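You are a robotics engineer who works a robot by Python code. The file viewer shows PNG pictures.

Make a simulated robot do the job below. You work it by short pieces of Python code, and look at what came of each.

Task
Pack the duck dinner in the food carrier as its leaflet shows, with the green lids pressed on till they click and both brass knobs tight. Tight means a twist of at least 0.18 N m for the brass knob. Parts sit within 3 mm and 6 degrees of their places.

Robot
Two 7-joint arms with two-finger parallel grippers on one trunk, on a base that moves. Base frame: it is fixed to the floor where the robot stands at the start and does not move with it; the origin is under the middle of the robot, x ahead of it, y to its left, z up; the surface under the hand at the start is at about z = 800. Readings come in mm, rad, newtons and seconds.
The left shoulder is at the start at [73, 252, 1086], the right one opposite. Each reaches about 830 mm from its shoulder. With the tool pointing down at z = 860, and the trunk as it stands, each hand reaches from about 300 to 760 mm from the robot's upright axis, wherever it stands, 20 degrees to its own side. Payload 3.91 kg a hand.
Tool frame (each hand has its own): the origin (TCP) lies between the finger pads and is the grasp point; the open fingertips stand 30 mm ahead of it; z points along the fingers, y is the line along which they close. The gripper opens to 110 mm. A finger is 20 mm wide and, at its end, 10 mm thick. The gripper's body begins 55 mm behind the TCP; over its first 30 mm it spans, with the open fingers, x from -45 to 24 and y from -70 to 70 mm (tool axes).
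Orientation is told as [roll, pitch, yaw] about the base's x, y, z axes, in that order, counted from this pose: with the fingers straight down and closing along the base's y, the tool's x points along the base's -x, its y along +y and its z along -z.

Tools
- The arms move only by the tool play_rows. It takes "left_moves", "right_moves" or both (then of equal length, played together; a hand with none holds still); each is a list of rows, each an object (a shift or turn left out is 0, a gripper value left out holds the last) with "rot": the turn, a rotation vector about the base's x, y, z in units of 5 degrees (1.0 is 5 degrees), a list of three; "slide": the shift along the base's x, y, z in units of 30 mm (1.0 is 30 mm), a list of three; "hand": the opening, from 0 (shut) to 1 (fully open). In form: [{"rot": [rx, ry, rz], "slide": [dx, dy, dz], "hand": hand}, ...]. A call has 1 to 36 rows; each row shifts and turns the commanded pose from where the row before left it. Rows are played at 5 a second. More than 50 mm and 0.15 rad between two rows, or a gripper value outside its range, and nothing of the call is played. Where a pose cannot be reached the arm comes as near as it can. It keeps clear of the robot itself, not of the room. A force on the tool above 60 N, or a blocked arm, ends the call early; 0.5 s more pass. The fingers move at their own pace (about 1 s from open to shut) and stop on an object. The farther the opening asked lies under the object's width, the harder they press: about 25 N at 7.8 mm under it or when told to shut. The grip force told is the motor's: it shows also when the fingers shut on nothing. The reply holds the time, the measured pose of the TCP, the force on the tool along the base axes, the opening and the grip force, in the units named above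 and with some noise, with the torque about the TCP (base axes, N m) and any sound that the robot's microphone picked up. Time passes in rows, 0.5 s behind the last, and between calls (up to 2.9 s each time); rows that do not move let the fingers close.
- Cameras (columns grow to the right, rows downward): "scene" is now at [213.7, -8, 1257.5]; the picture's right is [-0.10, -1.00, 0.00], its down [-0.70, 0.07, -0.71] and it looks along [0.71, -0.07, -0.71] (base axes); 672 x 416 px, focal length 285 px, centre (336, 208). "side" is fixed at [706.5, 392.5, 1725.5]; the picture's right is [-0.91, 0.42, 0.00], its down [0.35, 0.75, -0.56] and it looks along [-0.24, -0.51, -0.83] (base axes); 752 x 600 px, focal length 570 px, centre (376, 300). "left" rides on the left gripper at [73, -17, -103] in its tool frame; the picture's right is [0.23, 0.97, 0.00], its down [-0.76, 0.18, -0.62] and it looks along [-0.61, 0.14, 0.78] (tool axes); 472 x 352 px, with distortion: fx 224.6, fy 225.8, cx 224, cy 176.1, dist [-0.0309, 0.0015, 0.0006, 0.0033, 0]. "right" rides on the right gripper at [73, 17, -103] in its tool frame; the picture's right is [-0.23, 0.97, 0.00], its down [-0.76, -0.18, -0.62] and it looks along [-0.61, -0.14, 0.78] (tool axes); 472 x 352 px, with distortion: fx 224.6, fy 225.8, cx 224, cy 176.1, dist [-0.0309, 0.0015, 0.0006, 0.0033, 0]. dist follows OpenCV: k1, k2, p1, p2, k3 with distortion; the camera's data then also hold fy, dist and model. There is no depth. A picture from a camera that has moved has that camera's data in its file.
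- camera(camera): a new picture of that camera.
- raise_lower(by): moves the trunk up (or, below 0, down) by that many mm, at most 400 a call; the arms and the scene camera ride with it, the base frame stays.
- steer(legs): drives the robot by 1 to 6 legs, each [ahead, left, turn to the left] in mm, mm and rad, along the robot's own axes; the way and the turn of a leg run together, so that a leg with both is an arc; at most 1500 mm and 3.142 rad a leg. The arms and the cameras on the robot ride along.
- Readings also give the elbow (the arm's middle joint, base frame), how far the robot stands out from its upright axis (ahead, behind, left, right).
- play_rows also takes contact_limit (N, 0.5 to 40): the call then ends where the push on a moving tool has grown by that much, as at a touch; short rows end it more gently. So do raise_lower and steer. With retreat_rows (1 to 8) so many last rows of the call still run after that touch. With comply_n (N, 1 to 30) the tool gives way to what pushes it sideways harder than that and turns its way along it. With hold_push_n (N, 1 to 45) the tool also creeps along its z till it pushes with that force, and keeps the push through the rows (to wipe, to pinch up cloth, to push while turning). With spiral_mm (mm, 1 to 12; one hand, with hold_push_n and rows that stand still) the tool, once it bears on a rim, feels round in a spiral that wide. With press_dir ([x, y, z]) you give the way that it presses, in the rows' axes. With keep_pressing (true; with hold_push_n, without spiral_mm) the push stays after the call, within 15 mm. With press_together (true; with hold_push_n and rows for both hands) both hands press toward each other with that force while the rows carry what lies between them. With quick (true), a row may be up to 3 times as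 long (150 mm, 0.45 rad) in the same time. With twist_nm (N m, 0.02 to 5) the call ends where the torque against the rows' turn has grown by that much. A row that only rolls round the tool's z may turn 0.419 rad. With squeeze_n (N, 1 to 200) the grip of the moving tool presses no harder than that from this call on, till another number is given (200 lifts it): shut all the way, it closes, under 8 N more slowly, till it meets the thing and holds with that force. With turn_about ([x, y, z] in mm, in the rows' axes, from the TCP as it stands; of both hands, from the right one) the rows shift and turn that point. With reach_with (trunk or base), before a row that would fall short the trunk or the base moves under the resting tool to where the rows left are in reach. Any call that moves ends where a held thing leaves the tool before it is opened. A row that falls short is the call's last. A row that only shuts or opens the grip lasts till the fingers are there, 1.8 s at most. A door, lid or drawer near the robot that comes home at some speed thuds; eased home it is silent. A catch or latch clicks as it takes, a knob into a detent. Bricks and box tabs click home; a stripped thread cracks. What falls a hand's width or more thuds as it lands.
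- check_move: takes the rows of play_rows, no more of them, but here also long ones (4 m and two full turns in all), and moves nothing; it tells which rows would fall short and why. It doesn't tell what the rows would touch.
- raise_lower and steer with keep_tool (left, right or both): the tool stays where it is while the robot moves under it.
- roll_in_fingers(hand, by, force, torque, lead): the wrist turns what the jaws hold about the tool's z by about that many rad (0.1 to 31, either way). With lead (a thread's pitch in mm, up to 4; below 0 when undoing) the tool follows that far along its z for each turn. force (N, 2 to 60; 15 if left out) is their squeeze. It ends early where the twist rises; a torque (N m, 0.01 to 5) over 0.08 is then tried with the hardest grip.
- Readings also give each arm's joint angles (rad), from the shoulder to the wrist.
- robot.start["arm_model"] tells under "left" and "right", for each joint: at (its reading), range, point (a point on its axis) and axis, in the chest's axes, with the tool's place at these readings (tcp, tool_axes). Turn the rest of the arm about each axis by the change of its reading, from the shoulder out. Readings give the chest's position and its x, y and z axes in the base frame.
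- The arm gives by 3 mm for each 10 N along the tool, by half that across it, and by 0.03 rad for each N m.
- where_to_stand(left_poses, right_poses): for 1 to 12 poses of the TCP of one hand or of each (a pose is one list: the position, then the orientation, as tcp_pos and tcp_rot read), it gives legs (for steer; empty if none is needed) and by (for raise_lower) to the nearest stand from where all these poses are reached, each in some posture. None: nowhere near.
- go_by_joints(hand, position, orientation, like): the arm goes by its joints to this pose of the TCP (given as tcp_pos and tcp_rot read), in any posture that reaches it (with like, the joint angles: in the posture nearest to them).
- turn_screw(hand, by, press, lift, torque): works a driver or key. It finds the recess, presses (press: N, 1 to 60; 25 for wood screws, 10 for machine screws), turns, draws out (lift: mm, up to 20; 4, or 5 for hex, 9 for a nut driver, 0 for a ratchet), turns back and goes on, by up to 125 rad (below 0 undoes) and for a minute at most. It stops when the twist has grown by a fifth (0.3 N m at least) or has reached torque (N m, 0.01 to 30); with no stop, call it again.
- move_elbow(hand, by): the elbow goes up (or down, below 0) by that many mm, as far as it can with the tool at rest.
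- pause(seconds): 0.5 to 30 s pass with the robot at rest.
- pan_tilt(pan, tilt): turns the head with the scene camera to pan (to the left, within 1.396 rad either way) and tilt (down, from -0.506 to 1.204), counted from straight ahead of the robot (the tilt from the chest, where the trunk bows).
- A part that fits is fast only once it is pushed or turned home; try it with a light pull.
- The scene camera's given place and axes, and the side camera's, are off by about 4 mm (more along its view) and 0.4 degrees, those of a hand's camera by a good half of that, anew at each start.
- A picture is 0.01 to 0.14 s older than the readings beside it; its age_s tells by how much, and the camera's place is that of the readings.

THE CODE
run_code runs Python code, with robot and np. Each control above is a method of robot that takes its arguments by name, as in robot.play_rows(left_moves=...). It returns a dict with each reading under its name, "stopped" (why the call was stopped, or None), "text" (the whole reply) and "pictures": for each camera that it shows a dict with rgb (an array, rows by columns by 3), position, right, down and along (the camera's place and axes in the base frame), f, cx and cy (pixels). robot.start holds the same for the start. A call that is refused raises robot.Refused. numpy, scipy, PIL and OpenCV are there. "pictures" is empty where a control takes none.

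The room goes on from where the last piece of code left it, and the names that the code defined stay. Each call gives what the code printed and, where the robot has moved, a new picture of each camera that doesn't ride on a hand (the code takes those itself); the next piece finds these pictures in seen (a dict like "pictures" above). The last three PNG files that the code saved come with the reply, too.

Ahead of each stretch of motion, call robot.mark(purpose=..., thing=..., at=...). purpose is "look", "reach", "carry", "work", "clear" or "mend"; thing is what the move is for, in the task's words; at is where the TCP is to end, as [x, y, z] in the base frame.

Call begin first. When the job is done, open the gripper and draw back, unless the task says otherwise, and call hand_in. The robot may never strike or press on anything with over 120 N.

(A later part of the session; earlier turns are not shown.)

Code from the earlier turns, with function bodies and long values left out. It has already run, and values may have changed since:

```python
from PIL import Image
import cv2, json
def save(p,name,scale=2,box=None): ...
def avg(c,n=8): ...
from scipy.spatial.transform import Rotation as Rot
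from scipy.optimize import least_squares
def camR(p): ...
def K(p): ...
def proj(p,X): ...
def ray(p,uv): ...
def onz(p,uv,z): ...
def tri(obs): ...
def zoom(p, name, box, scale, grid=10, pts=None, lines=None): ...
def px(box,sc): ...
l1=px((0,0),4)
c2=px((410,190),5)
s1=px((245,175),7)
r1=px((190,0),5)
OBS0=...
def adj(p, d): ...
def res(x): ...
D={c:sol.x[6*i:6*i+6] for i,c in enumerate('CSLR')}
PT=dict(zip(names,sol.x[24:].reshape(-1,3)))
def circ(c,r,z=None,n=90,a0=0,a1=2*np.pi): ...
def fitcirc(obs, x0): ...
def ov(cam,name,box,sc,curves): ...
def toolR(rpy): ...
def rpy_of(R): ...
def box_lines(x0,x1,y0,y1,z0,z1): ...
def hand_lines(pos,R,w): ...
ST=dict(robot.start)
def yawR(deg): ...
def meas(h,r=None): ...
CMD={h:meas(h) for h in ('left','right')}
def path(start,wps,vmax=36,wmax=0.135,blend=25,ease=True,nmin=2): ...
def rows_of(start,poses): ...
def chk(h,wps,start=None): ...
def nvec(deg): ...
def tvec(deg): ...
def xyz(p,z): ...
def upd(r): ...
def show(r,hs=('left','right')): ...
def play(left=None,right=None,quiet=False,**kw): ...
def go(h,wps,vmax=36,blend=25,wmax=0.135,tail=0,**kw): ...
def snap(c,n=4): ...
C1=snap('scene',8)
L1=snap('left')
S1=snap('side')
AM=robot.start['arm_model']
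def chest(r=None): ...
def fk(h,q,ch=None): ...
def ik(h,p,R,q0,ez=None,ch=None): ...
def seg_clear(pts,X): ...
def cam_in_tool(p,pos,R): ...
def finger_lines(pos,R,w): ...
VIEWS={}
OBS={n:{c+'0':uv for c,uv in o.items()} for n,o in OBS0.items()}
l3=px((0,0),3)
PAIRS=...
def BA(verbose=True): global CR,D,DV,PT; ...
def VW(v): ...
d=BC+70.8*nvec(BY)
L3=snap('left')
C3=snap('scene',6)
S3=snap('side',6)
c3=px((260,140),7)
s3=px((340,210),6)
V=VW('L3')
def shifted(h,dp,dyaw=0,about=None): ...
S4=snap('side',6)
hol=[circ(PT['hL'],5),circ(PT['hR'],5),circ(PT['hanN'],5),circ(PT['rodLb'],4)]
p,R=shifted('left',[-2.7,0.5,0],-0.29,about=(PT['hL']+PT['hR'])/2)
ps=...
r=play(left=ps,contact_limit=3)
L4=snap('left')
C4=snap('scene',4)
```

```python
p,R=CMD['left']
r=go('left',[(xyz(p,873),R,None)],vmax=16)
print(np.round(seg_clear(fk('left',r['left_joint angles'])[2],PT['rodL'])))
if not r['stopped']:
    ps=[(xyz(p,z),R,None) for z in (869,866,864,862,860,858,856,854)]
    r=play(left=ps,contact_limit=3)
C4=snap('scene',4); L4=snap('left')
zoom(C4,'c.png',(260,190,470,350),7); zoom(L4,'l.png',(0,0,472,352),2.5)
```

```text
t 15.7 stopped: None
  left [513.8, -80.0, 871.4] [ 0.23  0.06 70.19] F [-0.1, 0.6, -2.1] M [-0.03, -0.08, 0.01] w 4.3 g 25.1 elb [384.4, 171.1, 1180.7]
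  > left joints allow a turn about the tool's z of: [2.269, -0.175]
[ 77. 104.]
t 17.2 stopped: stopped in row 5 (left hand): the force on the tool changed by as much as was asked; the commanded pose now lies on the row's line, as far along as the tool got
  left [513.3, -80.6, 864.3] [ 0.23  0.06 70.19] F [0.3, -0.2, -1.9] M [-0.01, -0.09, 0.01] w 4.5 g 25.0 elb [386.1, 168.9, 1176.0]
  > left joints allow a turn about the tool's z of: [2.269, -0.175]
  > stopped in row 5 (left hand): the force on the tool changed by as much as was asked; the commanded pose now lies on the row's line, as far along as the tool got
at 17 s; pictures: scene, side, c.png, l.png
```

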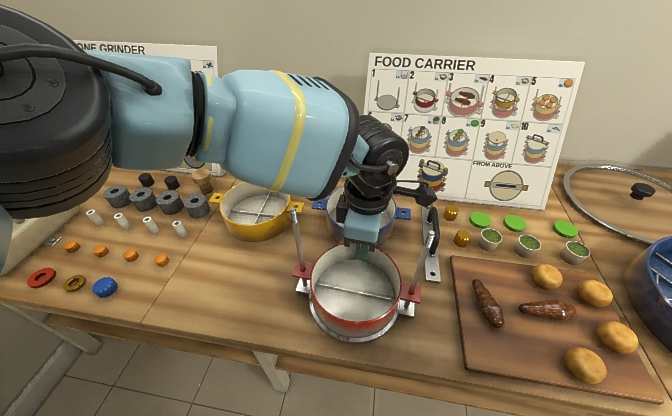

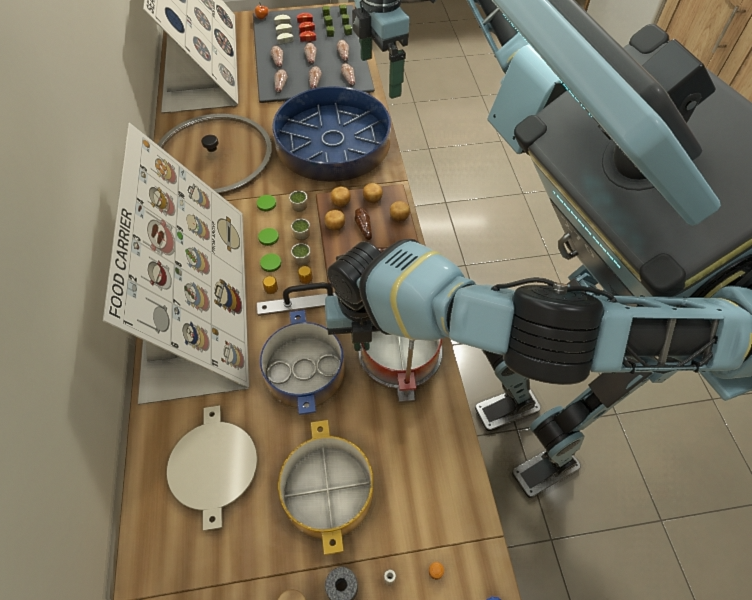

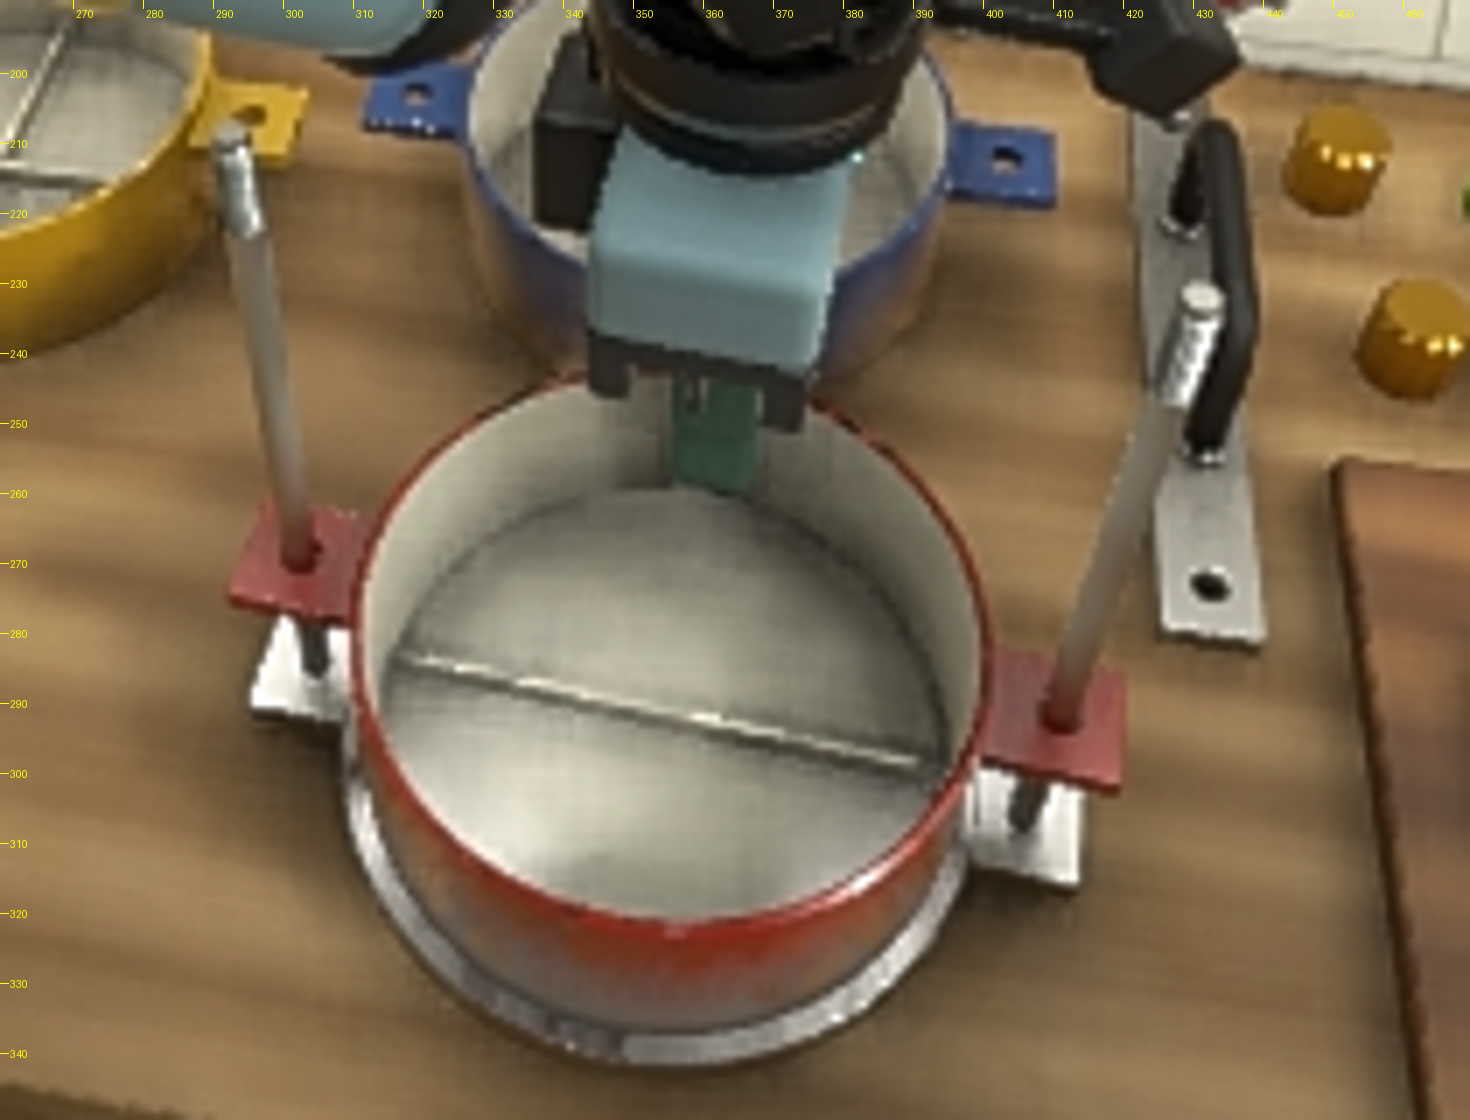

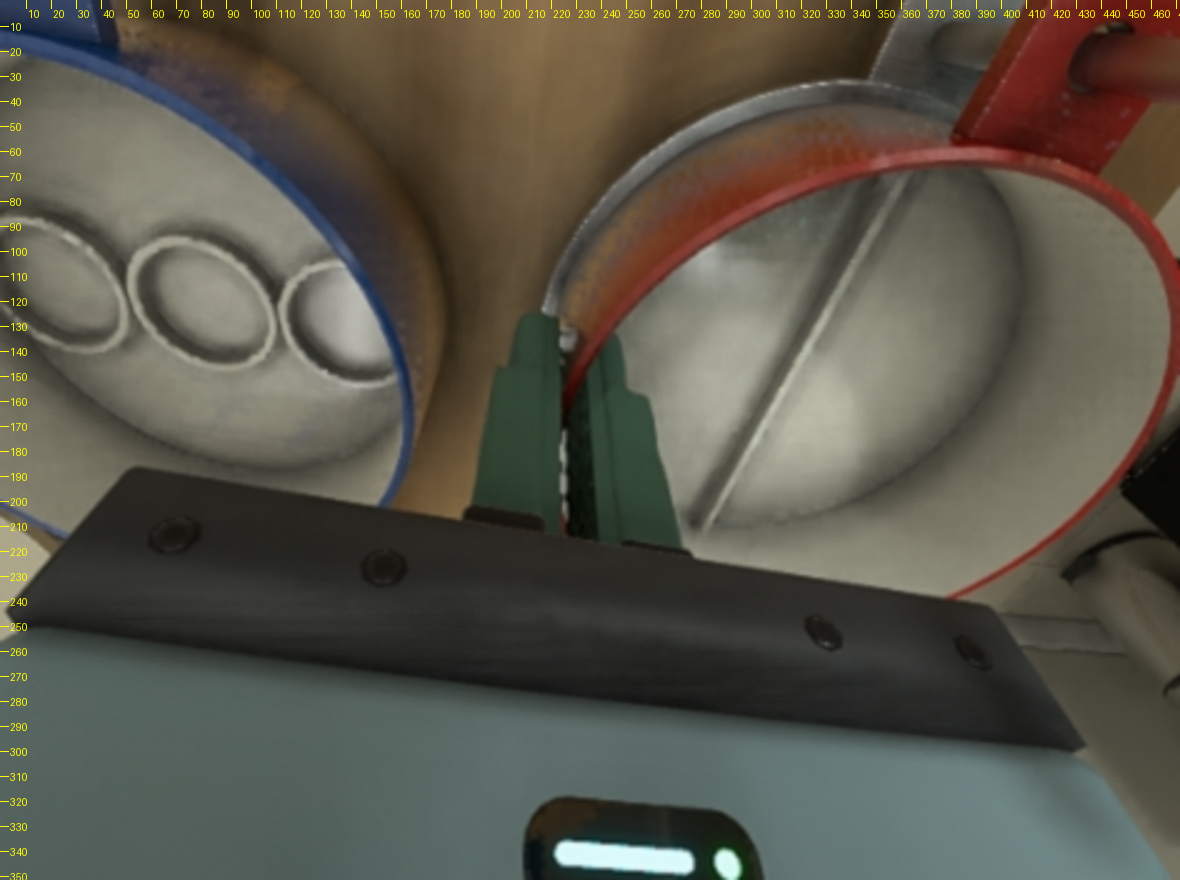

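```python
p,R=CMD['left']; q=p+[0,0,-1.5]
r=play(left=[(q,R,None)]*4)
```

```text
t 18.0 stopped: None
  left [512.8, -80.8, 864.0] [ 0.11  0.17 70.19] F [0.9, 0.5, 1.5] M [-0.1, -0.11, 0.05] w 4.3 g 24.9 elb [386.1, 168.9, 1176.0]
  > left_mean force: [0.51, -0.08, 1.4]
  > right_mean force: [0.02, 0.39, 0.31]
  > left joints allow a turn about the tool's z of: [2.269, -0.175]
at 18 s; pictures: scene, side
```

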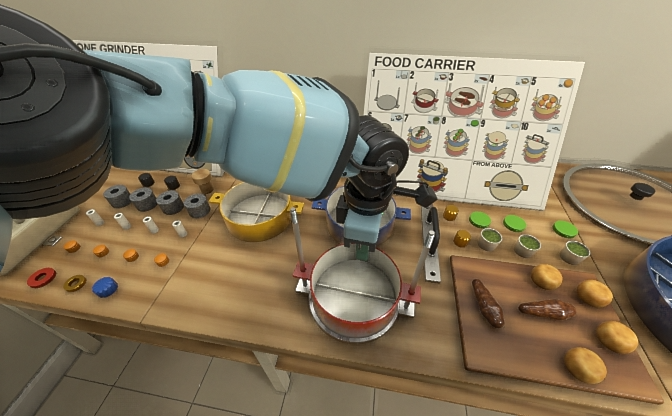

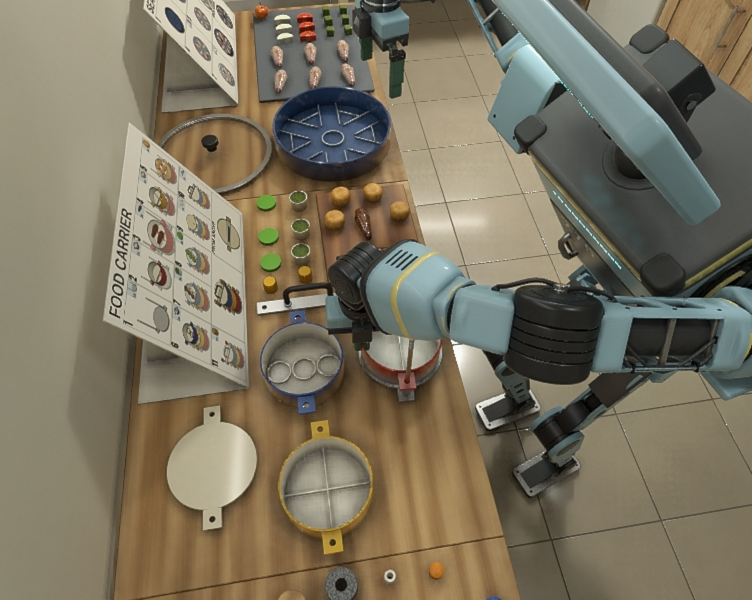

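```python
C5=snap('scene',16)
cz=px((350,35),6); sz=px((90,110),4)
cc=[cz(119,94),cz(1422,148),cz(1175,1044)]; sc_=[sz(53,843),sz(157,50),sz(608,412)]
C1=adj(C1['raw'],D['C']); S0c=VW('S0')
LC=[]
for a,b in zip(cc,sc_):
    X,e=tri([(C1,a),(S0c,b)]); LC.append(X); print(X,e)
ex=LC[1]-LC[0]; ey=LC[2]-LC[1]; print(np.linalg.norm(ex),np.linalg.norm(ey),np.degrees(np.arccos(ex@ey/np.linalg.norm(ex)/np.linalg.norm(ey))),np.degrees(np.arctan2(ex[0],-ex[1])), LC[0]+ey)
LW,LH=np.linalg.norm(ex),np.linalg.norm(ey); eu=ex/LW; ev=ey/LH
def rect(p,box,ppm):
    us=np.arange(box[0],box[2],1/ppm)+.5/ppm; vs=np.arange(box[1],box[3],1/ppm)+.5/ppm
    U,V_=np.meshgrid(us,vs); X=LC[0]+U.reshape(-1,1)*eu+V_.reshape(-1,1)*ev
    uv=proj(p,X).reshape(len(vs),len(us),2).astype(np.float32)
    return cv2.remap(p['rgb'],uv[...,0],uv[...,1],cv2.INTER_CUBIC)
a=rect(C5,(0,0,LW,LH),3.5); Image.fromarray(a).save('leaf.png')
```

```text
[ 867.98 -141.94 1064.75] [[-0.2, 0.1], [-0.1, -0.3]]
[ 754.28 -545.42 1065.22] [[-0.1, 0.1], [-0.0, -0.1]]
[ 610.53 -506.7   805.56] [[0.2, -0.1], [0.1, 0.2]]
419.1881986032253 299.30500653074523 89.72622215589121 -15.73832606905018 [ 724.24 -103.22  805.09]
at 18 s; pictures: leaf.png
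```

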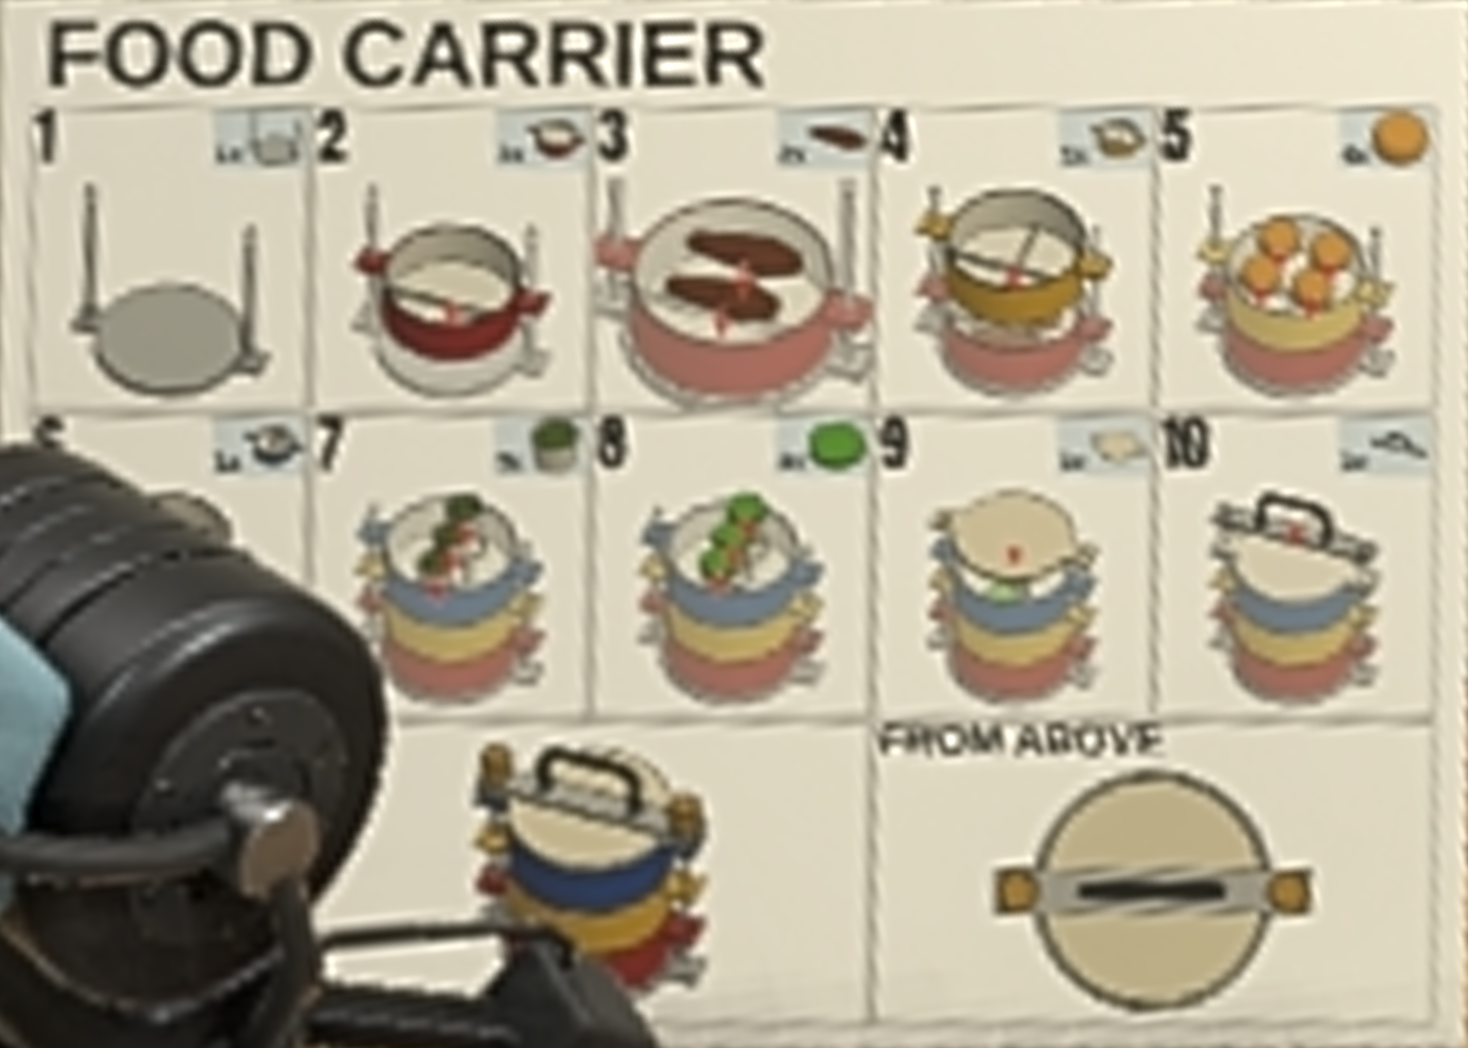

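```python
def merged(box,ppm,views):
    ref=rect(views[0],box,ppm); g0=cv2.cvtColor(ref,cv2.COLOR_RGB2GRAY).astype(np.float32); acc=[ref.astype(np.float32)]
    for v in views[1:]:
        a=rect(v,box,ppm); g1=cv2.cvtColor(a,cv2.COLOR_RGB2GRAY).astype(np.float32)
        Wm=np.eye(2,3,dtype=np.float32)
        cc_,Wm=cv2.findTransformECC(cv2.GaussianBlur(g0,(0,0),ppm*0.8),cv2.GaussianBlur(g1,(0,0),ppm*0.8),Wm,cv2.MOTION_TRANSLATION,(3,100,1e-6),None,1)
        b=cv2.warpAffine(a,Wm,(a.shape[1],a.shape[0]),flags=cv2.INTER_CUBIC+cv2.WARP_INVERSE_MAP,borderMode=cv2.BORDER_REPLICATE).astype(np.float32)
        b*=acc[0].mean((0,1))/b.mean((0,1)); acc.append(b); print(round(cc_,3),Wm[:,2]/ppm)
    return np.clip(np.mean(acc,0),0,255).astype(np.uint8)
B3=(165,40,255,122); B5=(330,40,412,122)
P3=merged(B3,14,[C5,C1,C4,S0c]); P5=merged(B5,14,[C5,C1,C4,S0c])
Image.fromarray(P3).save('p3.png'); Image.fromarray(P5).save('p5.png')
```

```text
0.993 [-0.09 -0.04]
1.0 [-0.04  0.07]
0.988 [0.25 1.1 ]
0.994 [-0.08 -0.04]
1.0 [-0.04  0.08]
0.98 [-0.1   0.49]
at 18 s; pictures: p3.png, p5.png
```

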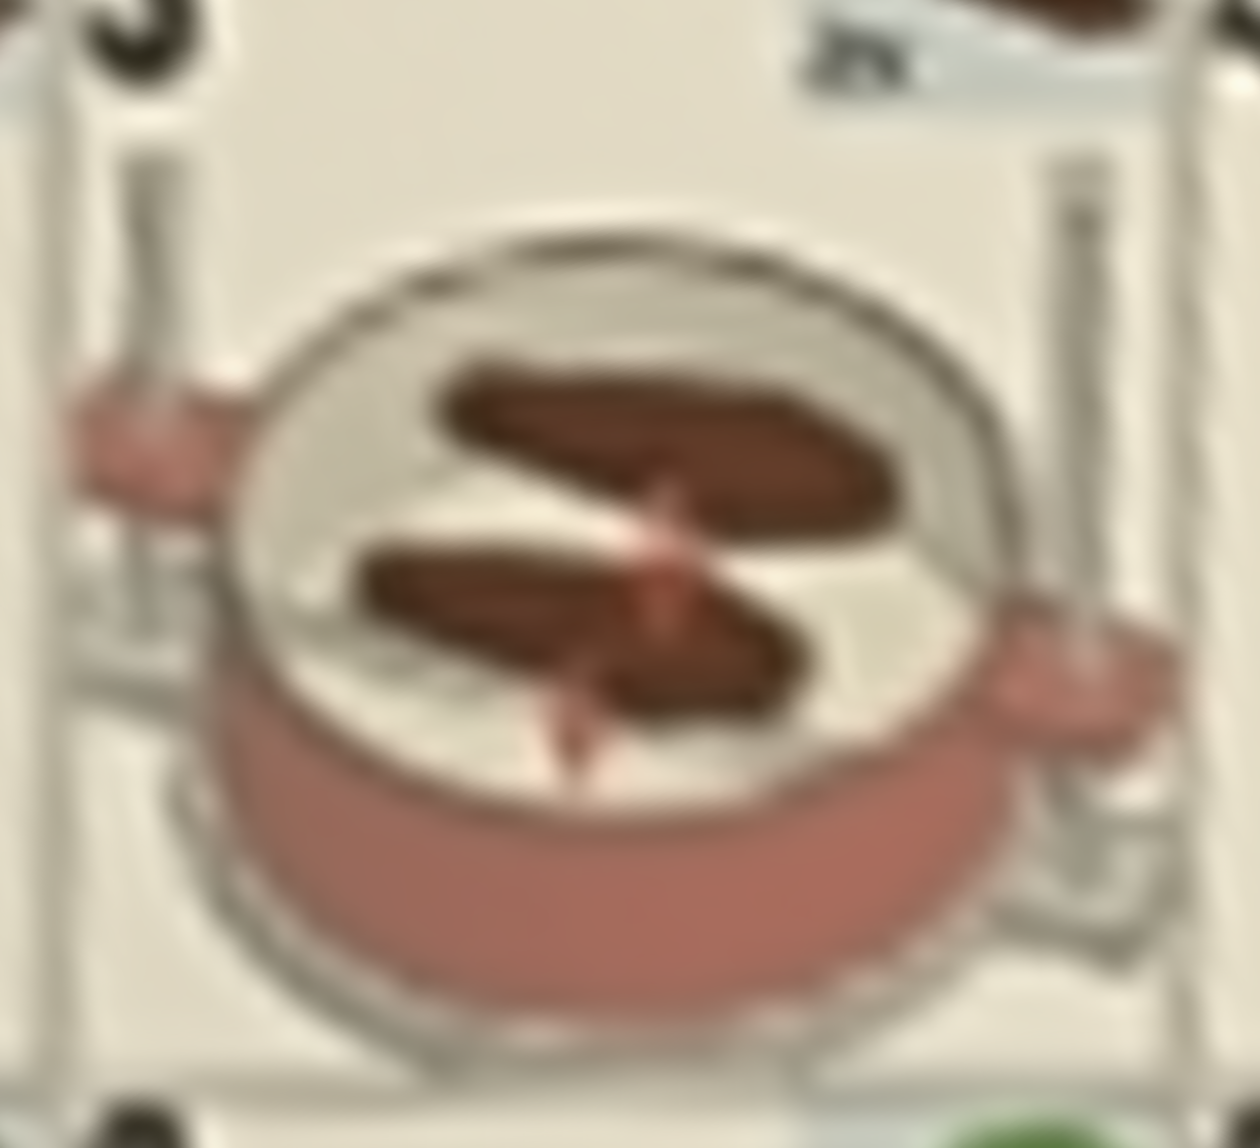

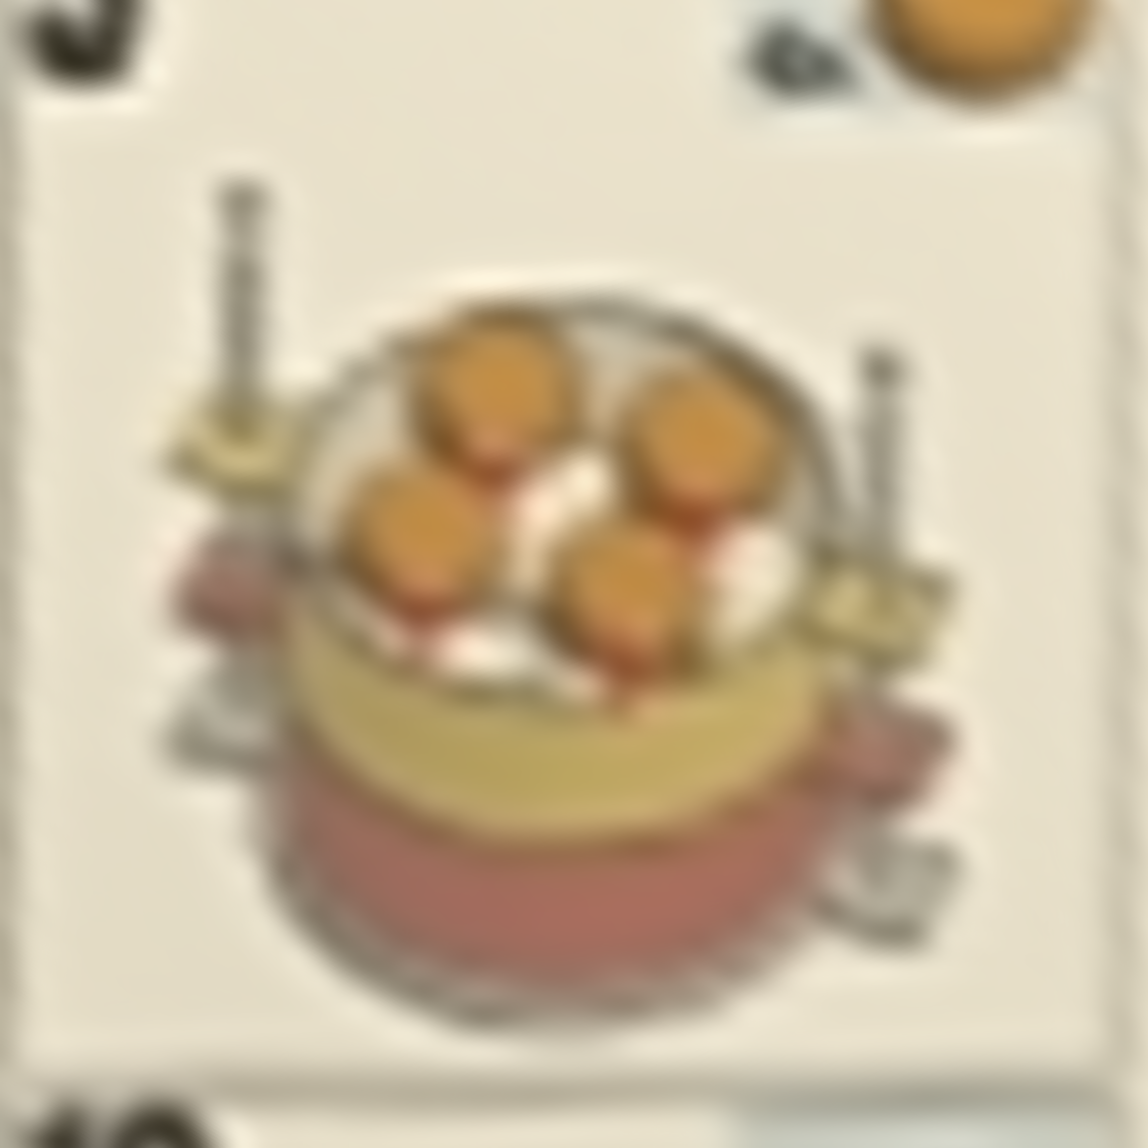

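```python
Cv,Sv,Lv,Rv=VW('C0'),VW('S0'),VW('L0'),VW('R0')
ends={'Athin':[(Cv,c2(333,464)),(Sv,s1(777,618)),(Lv,l1(413,298))],
'Athick':[(Cv,c2(446,662)),(Sv,s1(1000,535)),(Lv,l1(395,128)),(Rv,r1(646,325))],
'Bthin':[(Cv,c2(567,590)),(Sv,s1(866,432)),(Lv,l1(272,145)),(Rv,r1(490,411))],
'Bthick':[(Cv,c2(808,603)),(Sv,s1(803,254)),(Lv,l1(95,72)),(Rv,r1(303,423))],
'p1':[(Cv,c2(688,432)),(Sv,s1(629,313)),(Lv,l1(124,232)),(Rv,r1(328,577))],
'p2':[(Cv,c2(927,516)),(Sv,s1(670,151)),(Rv,r1(163,518))],
'p3':[(Cv,c2(1042,736)),(Sv,s1(895,125)),(Rv,r1(172,316))],
'p4':[(Cv,c2(882,877)),(Sv,s1(1084,252)),(Rv,r1(373,162))]}
E={}
for k,o in ends.items():
    E[k],e=tri(o); print(k,E[k],e)
for k in 'AB':
    d_=E[k+'thin']-E[k+'thick']; print(k,(E[k+'thin']+E[k+'thick'])/2,np.linalg.norm(d_),np.degrees(np.arctan2(d_[1],d_[0])))
for n in ('boardFR','boardFL','boardNL','knobN','knobF'):
    E[n],e=tri([(VW(c+'0'),uv) for c,uv in OBS0[n].items()]); print(n,E[n],e)
BC=(PT['rodL']+PT['rodR'])/2; BY=-19.45
def car(n,t,z): return xyz(BC+n*nvec(BY)+t*tvec(BY),z)
gB=xyz(E['Bthick']*0.72+E['Bthin']*0.28,848); gA=xyz(E['Athick']*0.72+E['Athin']*0.28,848)
w=[(xyz(gB,1000),yawR(-60)),(xyz(gB,848),yawR(-115)),(xyz(gB,1040),yawR(-115)),(car(22,-15,1040),yawR(-109.5)),(car(22,-15,854),yawR(-109.5)),(car(22,-15,1040),yawR(-109.5)),(xyz(gA,1040),yawR(-170)),(gA,yawR(-183)),(xyz(gA,1040),yawR(-170)),(car(-22,-15,1040),yawR(-109.5)),(car(-22,-15,854),yawR(-109.5))]
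print(chk('right',w))
q=np.array(ST['right_joint angles']); pp=CMD['right']
for x in w:
    for a in path(pp,[(x[0],x[1],None)],ease=False): q,e=ik('right',a[0],a[1],q)
    pp=x; pts=fk('right',q)[2]; print(x[0],round(e,1),q,pts[3],np.round(seg_clear(pts,PT['rodR'])))
```

```text
Athin [ 444.36 -266.94  819.41] [[0.3, 0.1], [0.1, 0.2], [-0.0, 0.2]]
Athick [ 374.52 -266.94  823.27] [[-0.8, -0.5], [-0.2, -0.4], [0.1, -0.6], [-0.1, -0.1]]
Bthin [ 393.13 -320.47  819.62] [[0.3, -0.0], [-0.3, 0.1], [0.1, -0.1], [0.2, -0.2]]
Bthick [ 380.91 -389.09  822.48] [[-1.1, -0.5], [0.8, 0.5], [-1.5, 0.1], [-0.4, -0.1]]
p1 [ 440.33 -388.17  825.86] [[-0.2, -0.2], [-0.0, -0.1], [-0.1, 0.1], [-0.0, -0.3]]
p2 [ 402.82 -446.25  824.99] [[-0.3, -0.1], [-0.1, -0.1], [-0.0, -0.2]]
p3 [ 334.32 -427.12  825.12] [[-0.4, -0.2], [0.1, -0.1], [-0.1, -0.1]]
p4 [ 304.28 -354.1   825.25] [[-0.4, -0.3], [0.1, -0.1], [-0.1, -0.2]]
A [ 409.44 -266.94  821.34] 69.94114609076547 -0.0032184169481704983
B [ 387.02 -354.78  821.05] 69.7565010277578 79.9066978266224
boardFR [ 444.53 -488.25  811.24] [[-0.1, -0.0], [-0.3, -0.3], [0.1, -0.4]]
boardFL [ 510.2  -251.61  808.54] [[-0.5, 0.4], [0.3, 0.2], [-0.9, 0.4]]
boardNL [ 321.91 -199.35  807.45] [[0.6, 0.1], [-0.1, 0.3], [0.3, -0.2]]
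knobN [ 546.32 -287.63  824.25] [[0.7, -0.1], [0.0, 0.5], [0.2, -0.0]]
knobF [ 617.26 -292.84  823.96] [[0.5, 0.2], [-0.0, 0.3], [0.2, 0.2]]
right hand would fall short: row 4, 5, 6, 7, 8, 9, 10, 11 (row 4: joint 2, 7 at its end (1 is at the shoulder); short by 85.0 mm and 0.035 rad; the last pose is in reach with the trunk moved by 100.0 mm; with reach_with the robot looks for a place from which the rows are in reach)
[ 384.33 -369.88 1000.  ] 0.0 [ 0.37  2.12  0.23  2.19  2.04 -1.3   1.71] [ 131.5 -533.  1259. ] [-194.  233.]
[ 384.33 -369.88  848.  ] 0.0 [-0.03  2.21  0.1   2.23  1.73 -0.83  2.82] [ 205.78 -516.97 1242.33] [-158.  178.]
[ 384.33 -369.88 1040.  ] 0.0 [ 0.46  2.23  0.19  2.14  2.19 -1.31  2.58] [ 117.55 -511.61 1293.44] [-185.  273.]
[ 464.39  -77.41 1040.  ] 44.7 [-0.49  2.57  1.32  1.85  2.08 -1.38  3.  ] [ 329.12 -409.01 1234.43] [ 21. 234.]
[464.39 -77.41 854.  ] 50.6 [-1.15  2.57  1.58  1.83  1.57 -1.44  3.  ] [ 366.66 -408.19 1053.63] [38. 74.]
[ 464.39  -77.41 1040.  ] 44.7 [-0.49  2.57  1.32  1.85  2.08 -1.38  3.  ] [ 329.12 -409.01 1234.43] [ 21. 234.]
[ 394.08 -266.94 1040.  ] 70.8 [ 0.42  2.57  0.05  2.14  2.75 -0.95  3.  ] [ 136.37 -432.   1362.09] [-180.  246.]
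[ 394.08 -266.94  848.  ] 76.4 [-0.1   2.57 -0.07  2.25  2.86 -0.25  3.  ] [ 261.64 -434.99 1294.31] [-90. 205.]
[ 394.08 -266.94 1040.  ] 70.8 [ 0.42  2.57  0.05  2.14  2.75 -0.95  3.  ] [ 136.37 -432.   1362.09] [-180.  246.]
[ 422.9   -62.76 1040.  ] 55.2 [-0.36  2.57  1.21  1.96  2.2  -1.26  3.  ] [ 309.33 -409.81 1263.82] [-12. 232.]
[422.9  -62.76 854.  ] 67.7 [-0.92  2.57  1.29  1.93  1.77 -1.2   3.  ] [ 367.04 -409.18 1112.85] [16. 62.]
at 18 s; pictures: scene, side
```

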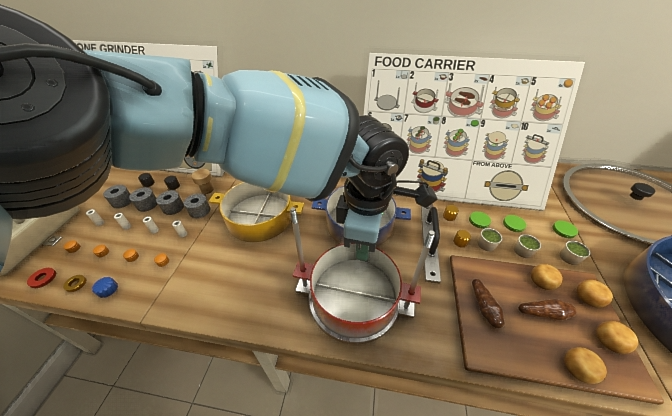

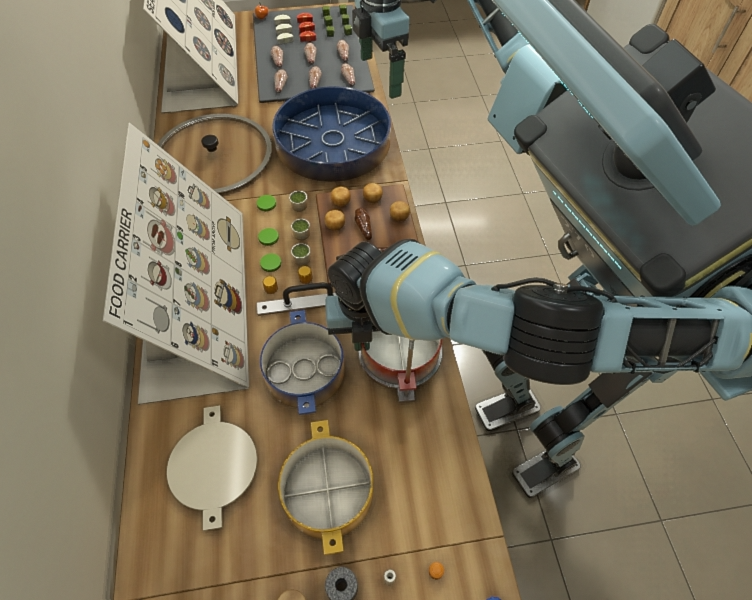

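```python
rng=np.random.default_rng(0)
def allik(h,p,R,ez,n=40):
    lo,hi=np.array(AM[h]['range']).T; out=[]
    for i in range(n):
        q0=rng.uniform(lo,hi)
        def f(q):
            a,B,pts=fk(h,q); return list(a-p)+list(200*Rot.from_matrix(B@R.T).as_rotvec())+[0.3*(pts[3][2]-ez)]
        s=least_squares(f,q0,bounds=(lo,hi),max_nfev=60)
        if np.linalg.norm(s.fun[:6])<2 and not any(np.abs(s.x-o).max()<0.2 for o in out): out.append(s.x)
    return out
for q in allik('right',car(22,-15,854),yawR(-109.5),1180):
    pts=fk('right',q)[2]; print(q,pts[3],np.round(seg_clear(pts,PT['rodR'])))
print()
for q in allik('right',gB,yawR(-100),1180):
    pts=fk('right',q)[2]; print(q,pts[3])
```

```text
[ 2.44  0.35 -2.11  1.86 -1.36  1.09  0.14] [ 381.54 -341.83 1180.  ] [44. 77.]
[ 2.44  0.35 -2.11  1.86  1.78 -1.09 -3.  ] [ 381.55 -341.81 1180.  ] [44. 77.]

[-0.13  1.97  0.33  2.23  1.6  -1.09  2.59] [ 181.65 -554.36 1180.  ]
[-0.13  1.97  0.33  2.23 -1.54  1.09 -0.55] [ 181.64 -554.37 1180.  ]
at 18 s; pictures: none, as the robot has not moved
```

```python
def sim(h,q,start,w,rod='rodR',verbose=True):
    pp=start; q=np.array(q,float)
    for x in w:
        mc=1e9
        for a in path(pp,[(x[0],x[1],None)],ease=False,vmax=30):
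            q,e=ik(h,a[0],a[1],q)
        pp=x; pts=fk(h,q)[2]
        if verbose: print(np.round(x[0]),round(e,1),q,np.round(pts[3]),np.round(seg_clear(pts,PT[rod])))
    return q
w=[(xyz(gB,848),yawR(-100)),(xyz(gB,1040),yawR(-100)),(car(22,-15,1040),yawR(-109.5)),(car(22,-15,854),yawR(-109.5)),(car(22,-15,1040),yawR(-109.5)),(xyz(gA,1040),yawR(-170)),(gA,yawR(-180)),(xyz(gA,1040),yawR(-170)),(car(-22,-15,1040),yawR(-109.5)),(car(-22,-15,854),yawR(-109.5))]
for ez in (1150,1200,1240):
    q,e=ik('right',xyz(gB,1040),yawR(-100),np.array([2.5,1.0,-2.0,2.1,-1.2,1.5,-0.3]),ez); print(ez,e,q,fk('right',q)[2][3])
    sim('right',q,(xyz(gB,1040),yawR(-100)),w)
```

```text
1150 0.0008668662663807059 [ 2.8   1.33 -1.87  2.14 -1.23  1.8  -0.57] [ 161.73 -568.23 1149.9 ]
[ 384. -370.  848.] 0.0 [ 2.46  1.38 -2.13  2.23 -1.65  1.36 -0.55] [ 162. -574. 1103.] [-187.  147.]
[ 384. -370. 1040.] 0.0 [ 2.8   1.33 -1.87  2.14 -1.23  1.8  -0.57] [ 162. -568. 1150.] [-114.  310.]
[ 464.  -77. 1040.] 0.0 [ 2.65  0.42 -1.81  1.77 -1.09  1.48  0.04] [ 347. -363. 1244.] [ 62. 236.]
[464. -77. 854.] 0.0 [ 2.37  0.39 -2.02  1.86 -1.42  1.17  0.16] [ 384. -352. 1159.] [48. 74.]
[ 464.  -77. 1040.] 0.0 [ 2.64  0.42 -1.81  1.77 -1.09  1.48  0.04] [ 347. -363. 1243.] [ 63. 236.]
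[ 394. -267. 1040.] 0.0 [ 2.91  1.02 -2.02  2.18 -1.11  1.56  0.88] [ 220. -522. 1220.] [-113.  242.]
[ 394. -267.  848.] 0.0 [ 2.54  1.   -2.26  2.27 -1.59  1.18  1.19] [ 261. -520. 1154.] [-132.   39.]
[ 394. -267. 1040.] 0.0 [ 2.9   1.02 -2.01  2.18 -1.11  1.56  0.89] [ 220. -522. 1219.] [-112.  242.]
[ 423.  -63. 1040.] 0.0 [ 2.67  0.42 -1.77  1.9  -1.07  1.46  0.17] [ 344. -361. 1250.] [ 58. 237.]
[423. -63. 854.] 0.0 [ 2.38  0.36 -2.01  1.99 -1.46  1.16  0.31] [ 385. -345. 1164.] [51. 72.]
1200 0.10573640978795712 [ 2.97  1.31 -2.06  2.14 -1.21  1.76 -0.59] [ 156.41 -566.82 1163.01]
[ 384. -370.  848.] 0.0 [ 2.62  1.35 -2.31  2.23 -1.63  1.32 -0.55] [ 165. -572. 1116.] [-187.  147.]
[ 384. -370. 1040.] 0.0 [ 2.97  1.31 -2.06  2.14 -1.21  1.76 -0.59] [ 156. -567. 1163.] [-124.  306.]
[ 464.  -77. 1040.] 0.0 [ 2.74  0.4  -1.93  1.77 -1.01  1.39 -0.01] [ 335. -355. 1268.] [ 44. 240.]
[464. -77. 854.] 0.0 [ 2.47  0.33 -2.14  1.86 -1.33  1.06  0.14] [ 380. -337. 1188.] [42. 78.]
[ 464.  -77. 1040.] 0.0 [ 2.74  0.4  -1.93  1.77 -1.01  1.4  -0.01] [ 335. -355. 1268.] [ 45. 240.]
[ 394. -267. 1040.] 0.0 [ 2.97  1.   -2.1   2.18 -1.09  1.52  0.87] [ 215. -519. 1230.] [-120.  238.]
[ 394. -267.  848.] 0.0 [ 2.6   0.98 -2.33  2.27 -1.58  1.14  1.19] [ 263. -515. 1166.] [-131.   40.]
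[ 394. -267. 1040.] 0.0 [ 2.96  1.01 -2.09  2.18 -1.09  1.53  0.87] [ 216. -519. 1229.] [-119.  239.]
[ 423.  -63. 1040.] 0.0 [ 2.7   0.41 -1.81  1.9  -1.05  1.42  0.15] [ 339. -358. 1260.] [ 50. 239.]
[423. -63. 854.] 0.0 [ 2.42  0.34 -2.06  1.99 -1.43  1.12  0.31] [ 384. -339. 1175.] [48. 74.]
1240 0.21917980460665215 [ 2.97  1.31 -2.06  2.14 -1.21  1.76 -0.59] [ 156.53 -566.75 1163.14]
[ 384. -370.  848.] 0.0 [ 2.62  1.35 -2.31  2.23 -1.63  1.32 -0.55] [ 165. -572. 1116.] [-187.  147.]
[ 384. -370. 1040.] 0.0 [ 2.97  1.31 -2.06  2.14 -1.21  1.76 -0.59] [ 156. -567. 1163.] [-124.  306.]
[ 464.  -77. 1040.] 0.0 [ 2.74  0.4  -1.93  1.77 -1.01  1.39 -0.01] [ 335. -355. 1268.] [ 44. 240.]
[464. -77. 854.] 0.0 [ 2.47  0.33 -2.14  1.86 -1.33  1.06  0.14] [ 380. -337. 1188.] [42. 78.]
[ 464.  -77. 1040.] 0.0 [ 2.74  0.4  -1.93  1.77 -1.01  1.4  -0.01] [ 335. -355. 1268.] [ 45. 240.]
[ 394. -267. 1040.] 0.0 [ 2.97  1.   -2.1   2.18 -1.09  1.52  0.87] [ 215. -519. 1230.] [-120.  238.]
[ 394. -267.  848.] 0.0 [ 2.6   0.98 -2.33  2.27 -1.58  1.14  1.19] [ 263. -515. 1166.] [-131.   40.]
[ 394. -267. 1040.] 0.0 [ 2.96  1.01 -2.09  2.18 -1.09  1.53  0.87] [ 216. -519. 1229.] [-119.  239.]
[ 423.  -63. 1040.] 0.0 [ 2.7   0.41 -1.81  1.9  -1.05  1.42  0.15] [ 339. -358. 1260.] [ 50. 239.]
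[423. -63. 854.] 0.0 [ 2.42  0.34 -2.06  1.99 -1.43  1.12  0.31] [ 384. -339. 1175.] [48. 74.]
at 18 s; pictures: none, as the robot has not moved
```

```python
def cambox(p,hw=11,hh=11,dp=22): return [p['position']+l@camR(p) for l in box_lines(-hw,hw,-hh,hh,-dp,0)]
L5=snap('left',1); S5=snap('side',4)
i1=ov(C5,None,(385,170,445,215),12,cambox(L5)); i2=ov(C3,None,(420,55,490,115),10,cambox(L3)); i3=ov(S1,None,(345,355,395,400),12,cambox(L1))
im=Image.new('RGB',(1420,1150)); im.paste(i1,(0,0)); im.paste(i2,(720,0)); im.paste(i3,(0,600)); im.save('c.png')
pos,R=meas('left'); allp=(np.vstack(cambox(L5))-pos)@R; print(allp.min(0),allp.max(0))
```

```text
[  62.93  -34.12 -125.37] [ 98.07  -5.62 -94.4 ]
at 18 s; pictures: c.png
```

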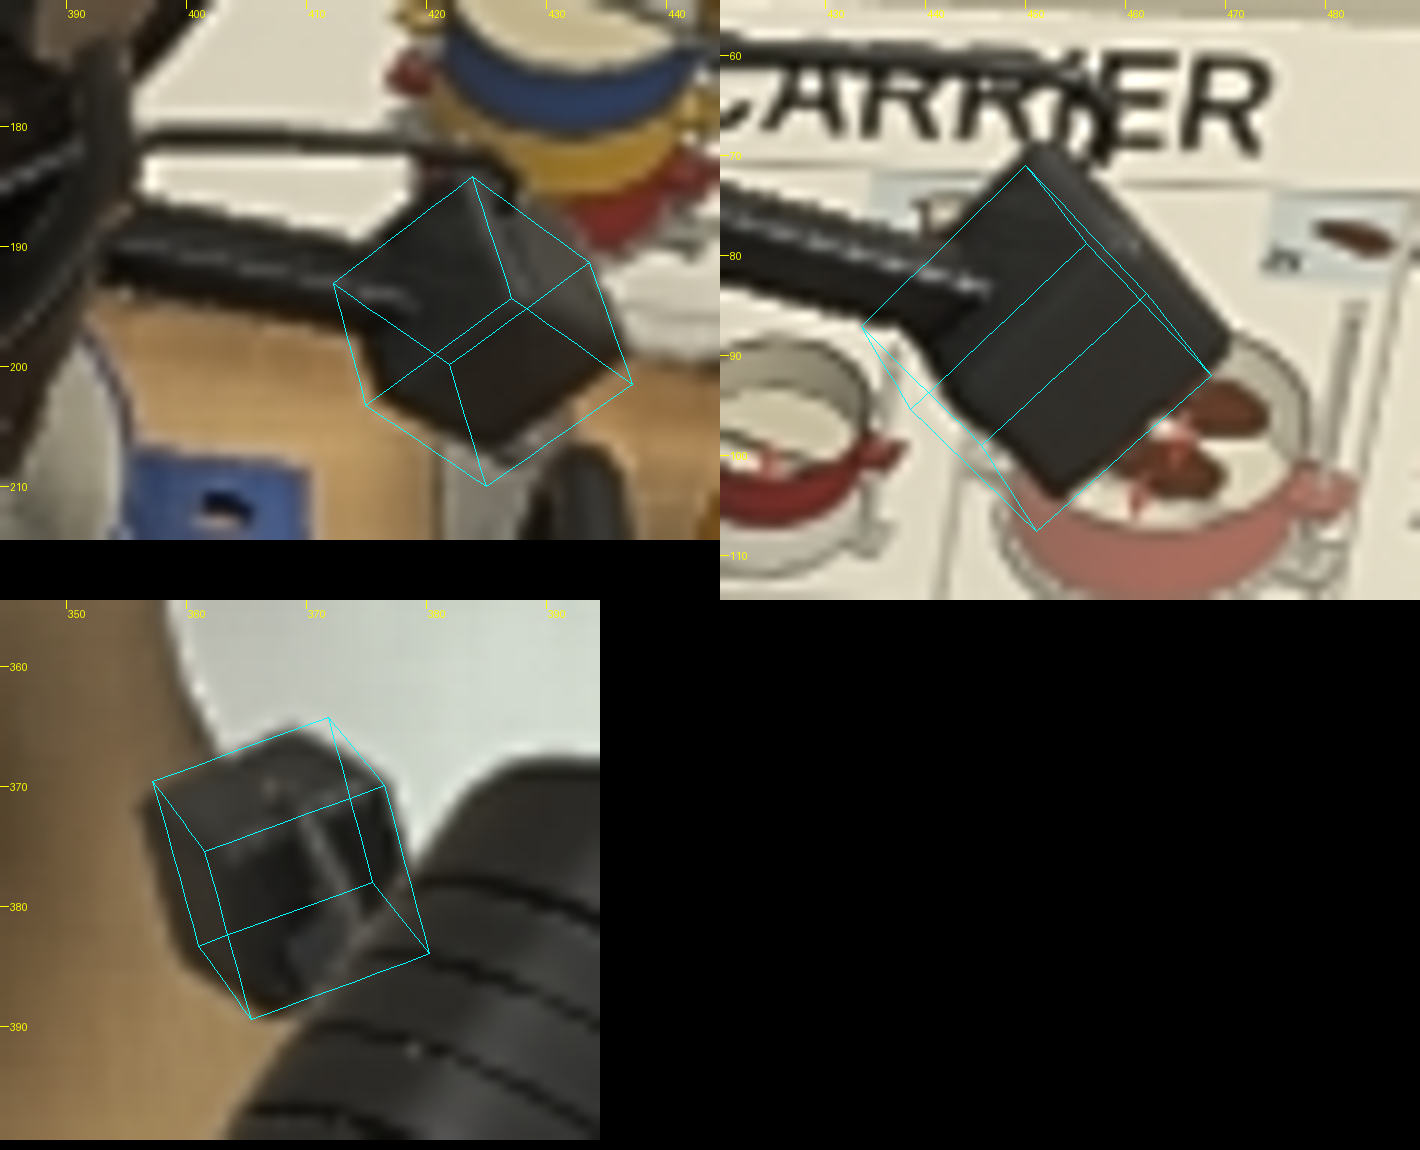

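```python
p,R=CMD['left']; yc=(PT['yelL']+PT['yelR'])/2
gY=xyz(yc-70.8*nvec(-15.55),852); RY=yawR(74.6)
robot.mark(purpose='clear',thing='red tier',at=xyz(gY,915).tolist())
ps=[(p+[0,0,0.5],R,20),(p+[0,0,0.5],R,20)]+path((p+[0,0,0.5],R),[(xyz(p,985),R,20),(xyz(gY,985),RY,20),(xyz(gY,915),RY,20)],blend=45)
r=play(left=ps)
robot.mark(purpose='reach',thing='duck leg',at=xyz(gB,1060).tolist())
qlike,e=ik('right',xyz(gB,1060),yawR(-100),np.array([2.9,1.3,-2.0,2.14,-1.2,1.78,-0.58]),1160); print(qlike,e)
r=robot.go_by_joints(hand='right',position=xyz(gB,1060).tolist(),orientation=[0,0,float(np.radians(-100))],like=qlike.tolist()); upd(r); show(r); print(r['right_joint angles'])
CMD['right']=(xyz(gB,1060),yawR(-100))
```

```text
t 21.8 stopped: None
  left [594.0, 140.5, 915.1] [-0.23  0.06 74.71] F [0.5, 0.3, -0.3] M [0.0, 0.02, -0.02] w 20.4 g 0.0 elb [377.9, 344.9, 1191.3]
  > left joints allow a turn about the tool's z of: [2.094, -4.189]
[ 2.87  1.3  -1.89  2.1  -1.18  1.83 -0.58] 0.0005135340187648604
t 28.5 stopped: None
  left [594.1, 140.6, 915.6] [-0.29  0.17 74.54] F [-0.9, -0.1, 0.1] M [0.01, -0.03, 0.0] w 20.4 g 0.1 elb [379.1, 341.3, 1194.0]
  right [384.3, -370.2, 1059.3] [ -0.23   0.23 -99.69] F [-0.4, 0.3, 0.4] M [0.0, 0.0, -0.02] w 110.0 g 0.0 elb [169.1, -568.1, 1149.9]
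[2.714, 1.314, -1.728, 2.101, -1.206, 1.862, -0.571]
at 29 s; pictures: scene, side
```

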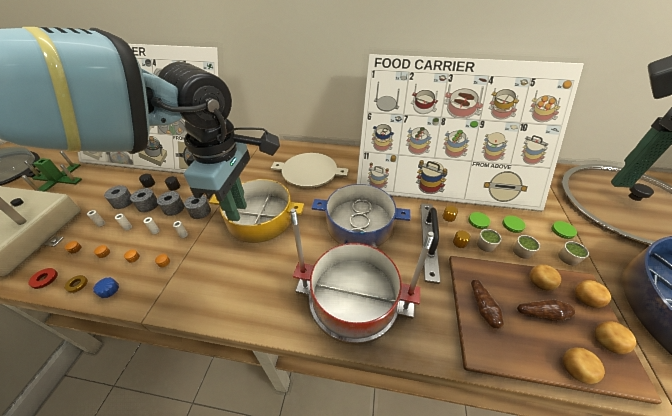

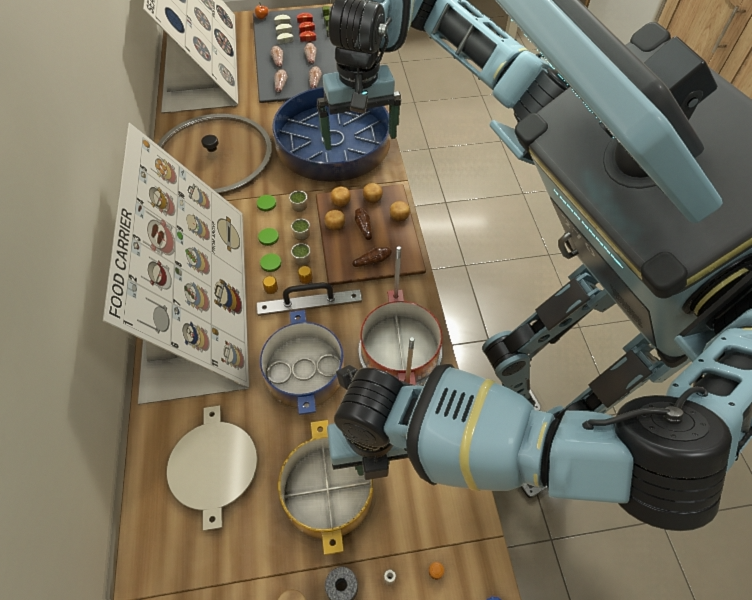

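```python
R1=snap('right',6)
robot.mark(purpose='reach',thing='duck leg',at=xyz(gB,850).tolist())
r=go('right',[(xyz(gB,892),yawR(-100),42)],tail=1)
R2=snap('right',6)
zoom(R1,'r1.png',(100,0,400,200),4.5)
zoom(R2,'r.png',(0,0,472,240),3.2,pts=proj(R2,[E[k] for k in E]))
```

```text
t 30.3 stopped: None
  right [383.6, -370.1, 891.0] [ -0.23   0.17 -99.69] F [-0.3, 0.7, -0.7] M [-0.02, 0.0, 0.0] w 41.7 g 0.2 elb [157.4, -576.0, 1101.1]
  > right joints allow a turn about the tool's z of: [3.491, -2.443]
at 30 s; pictures: scene, side, r1.png, r.png
```

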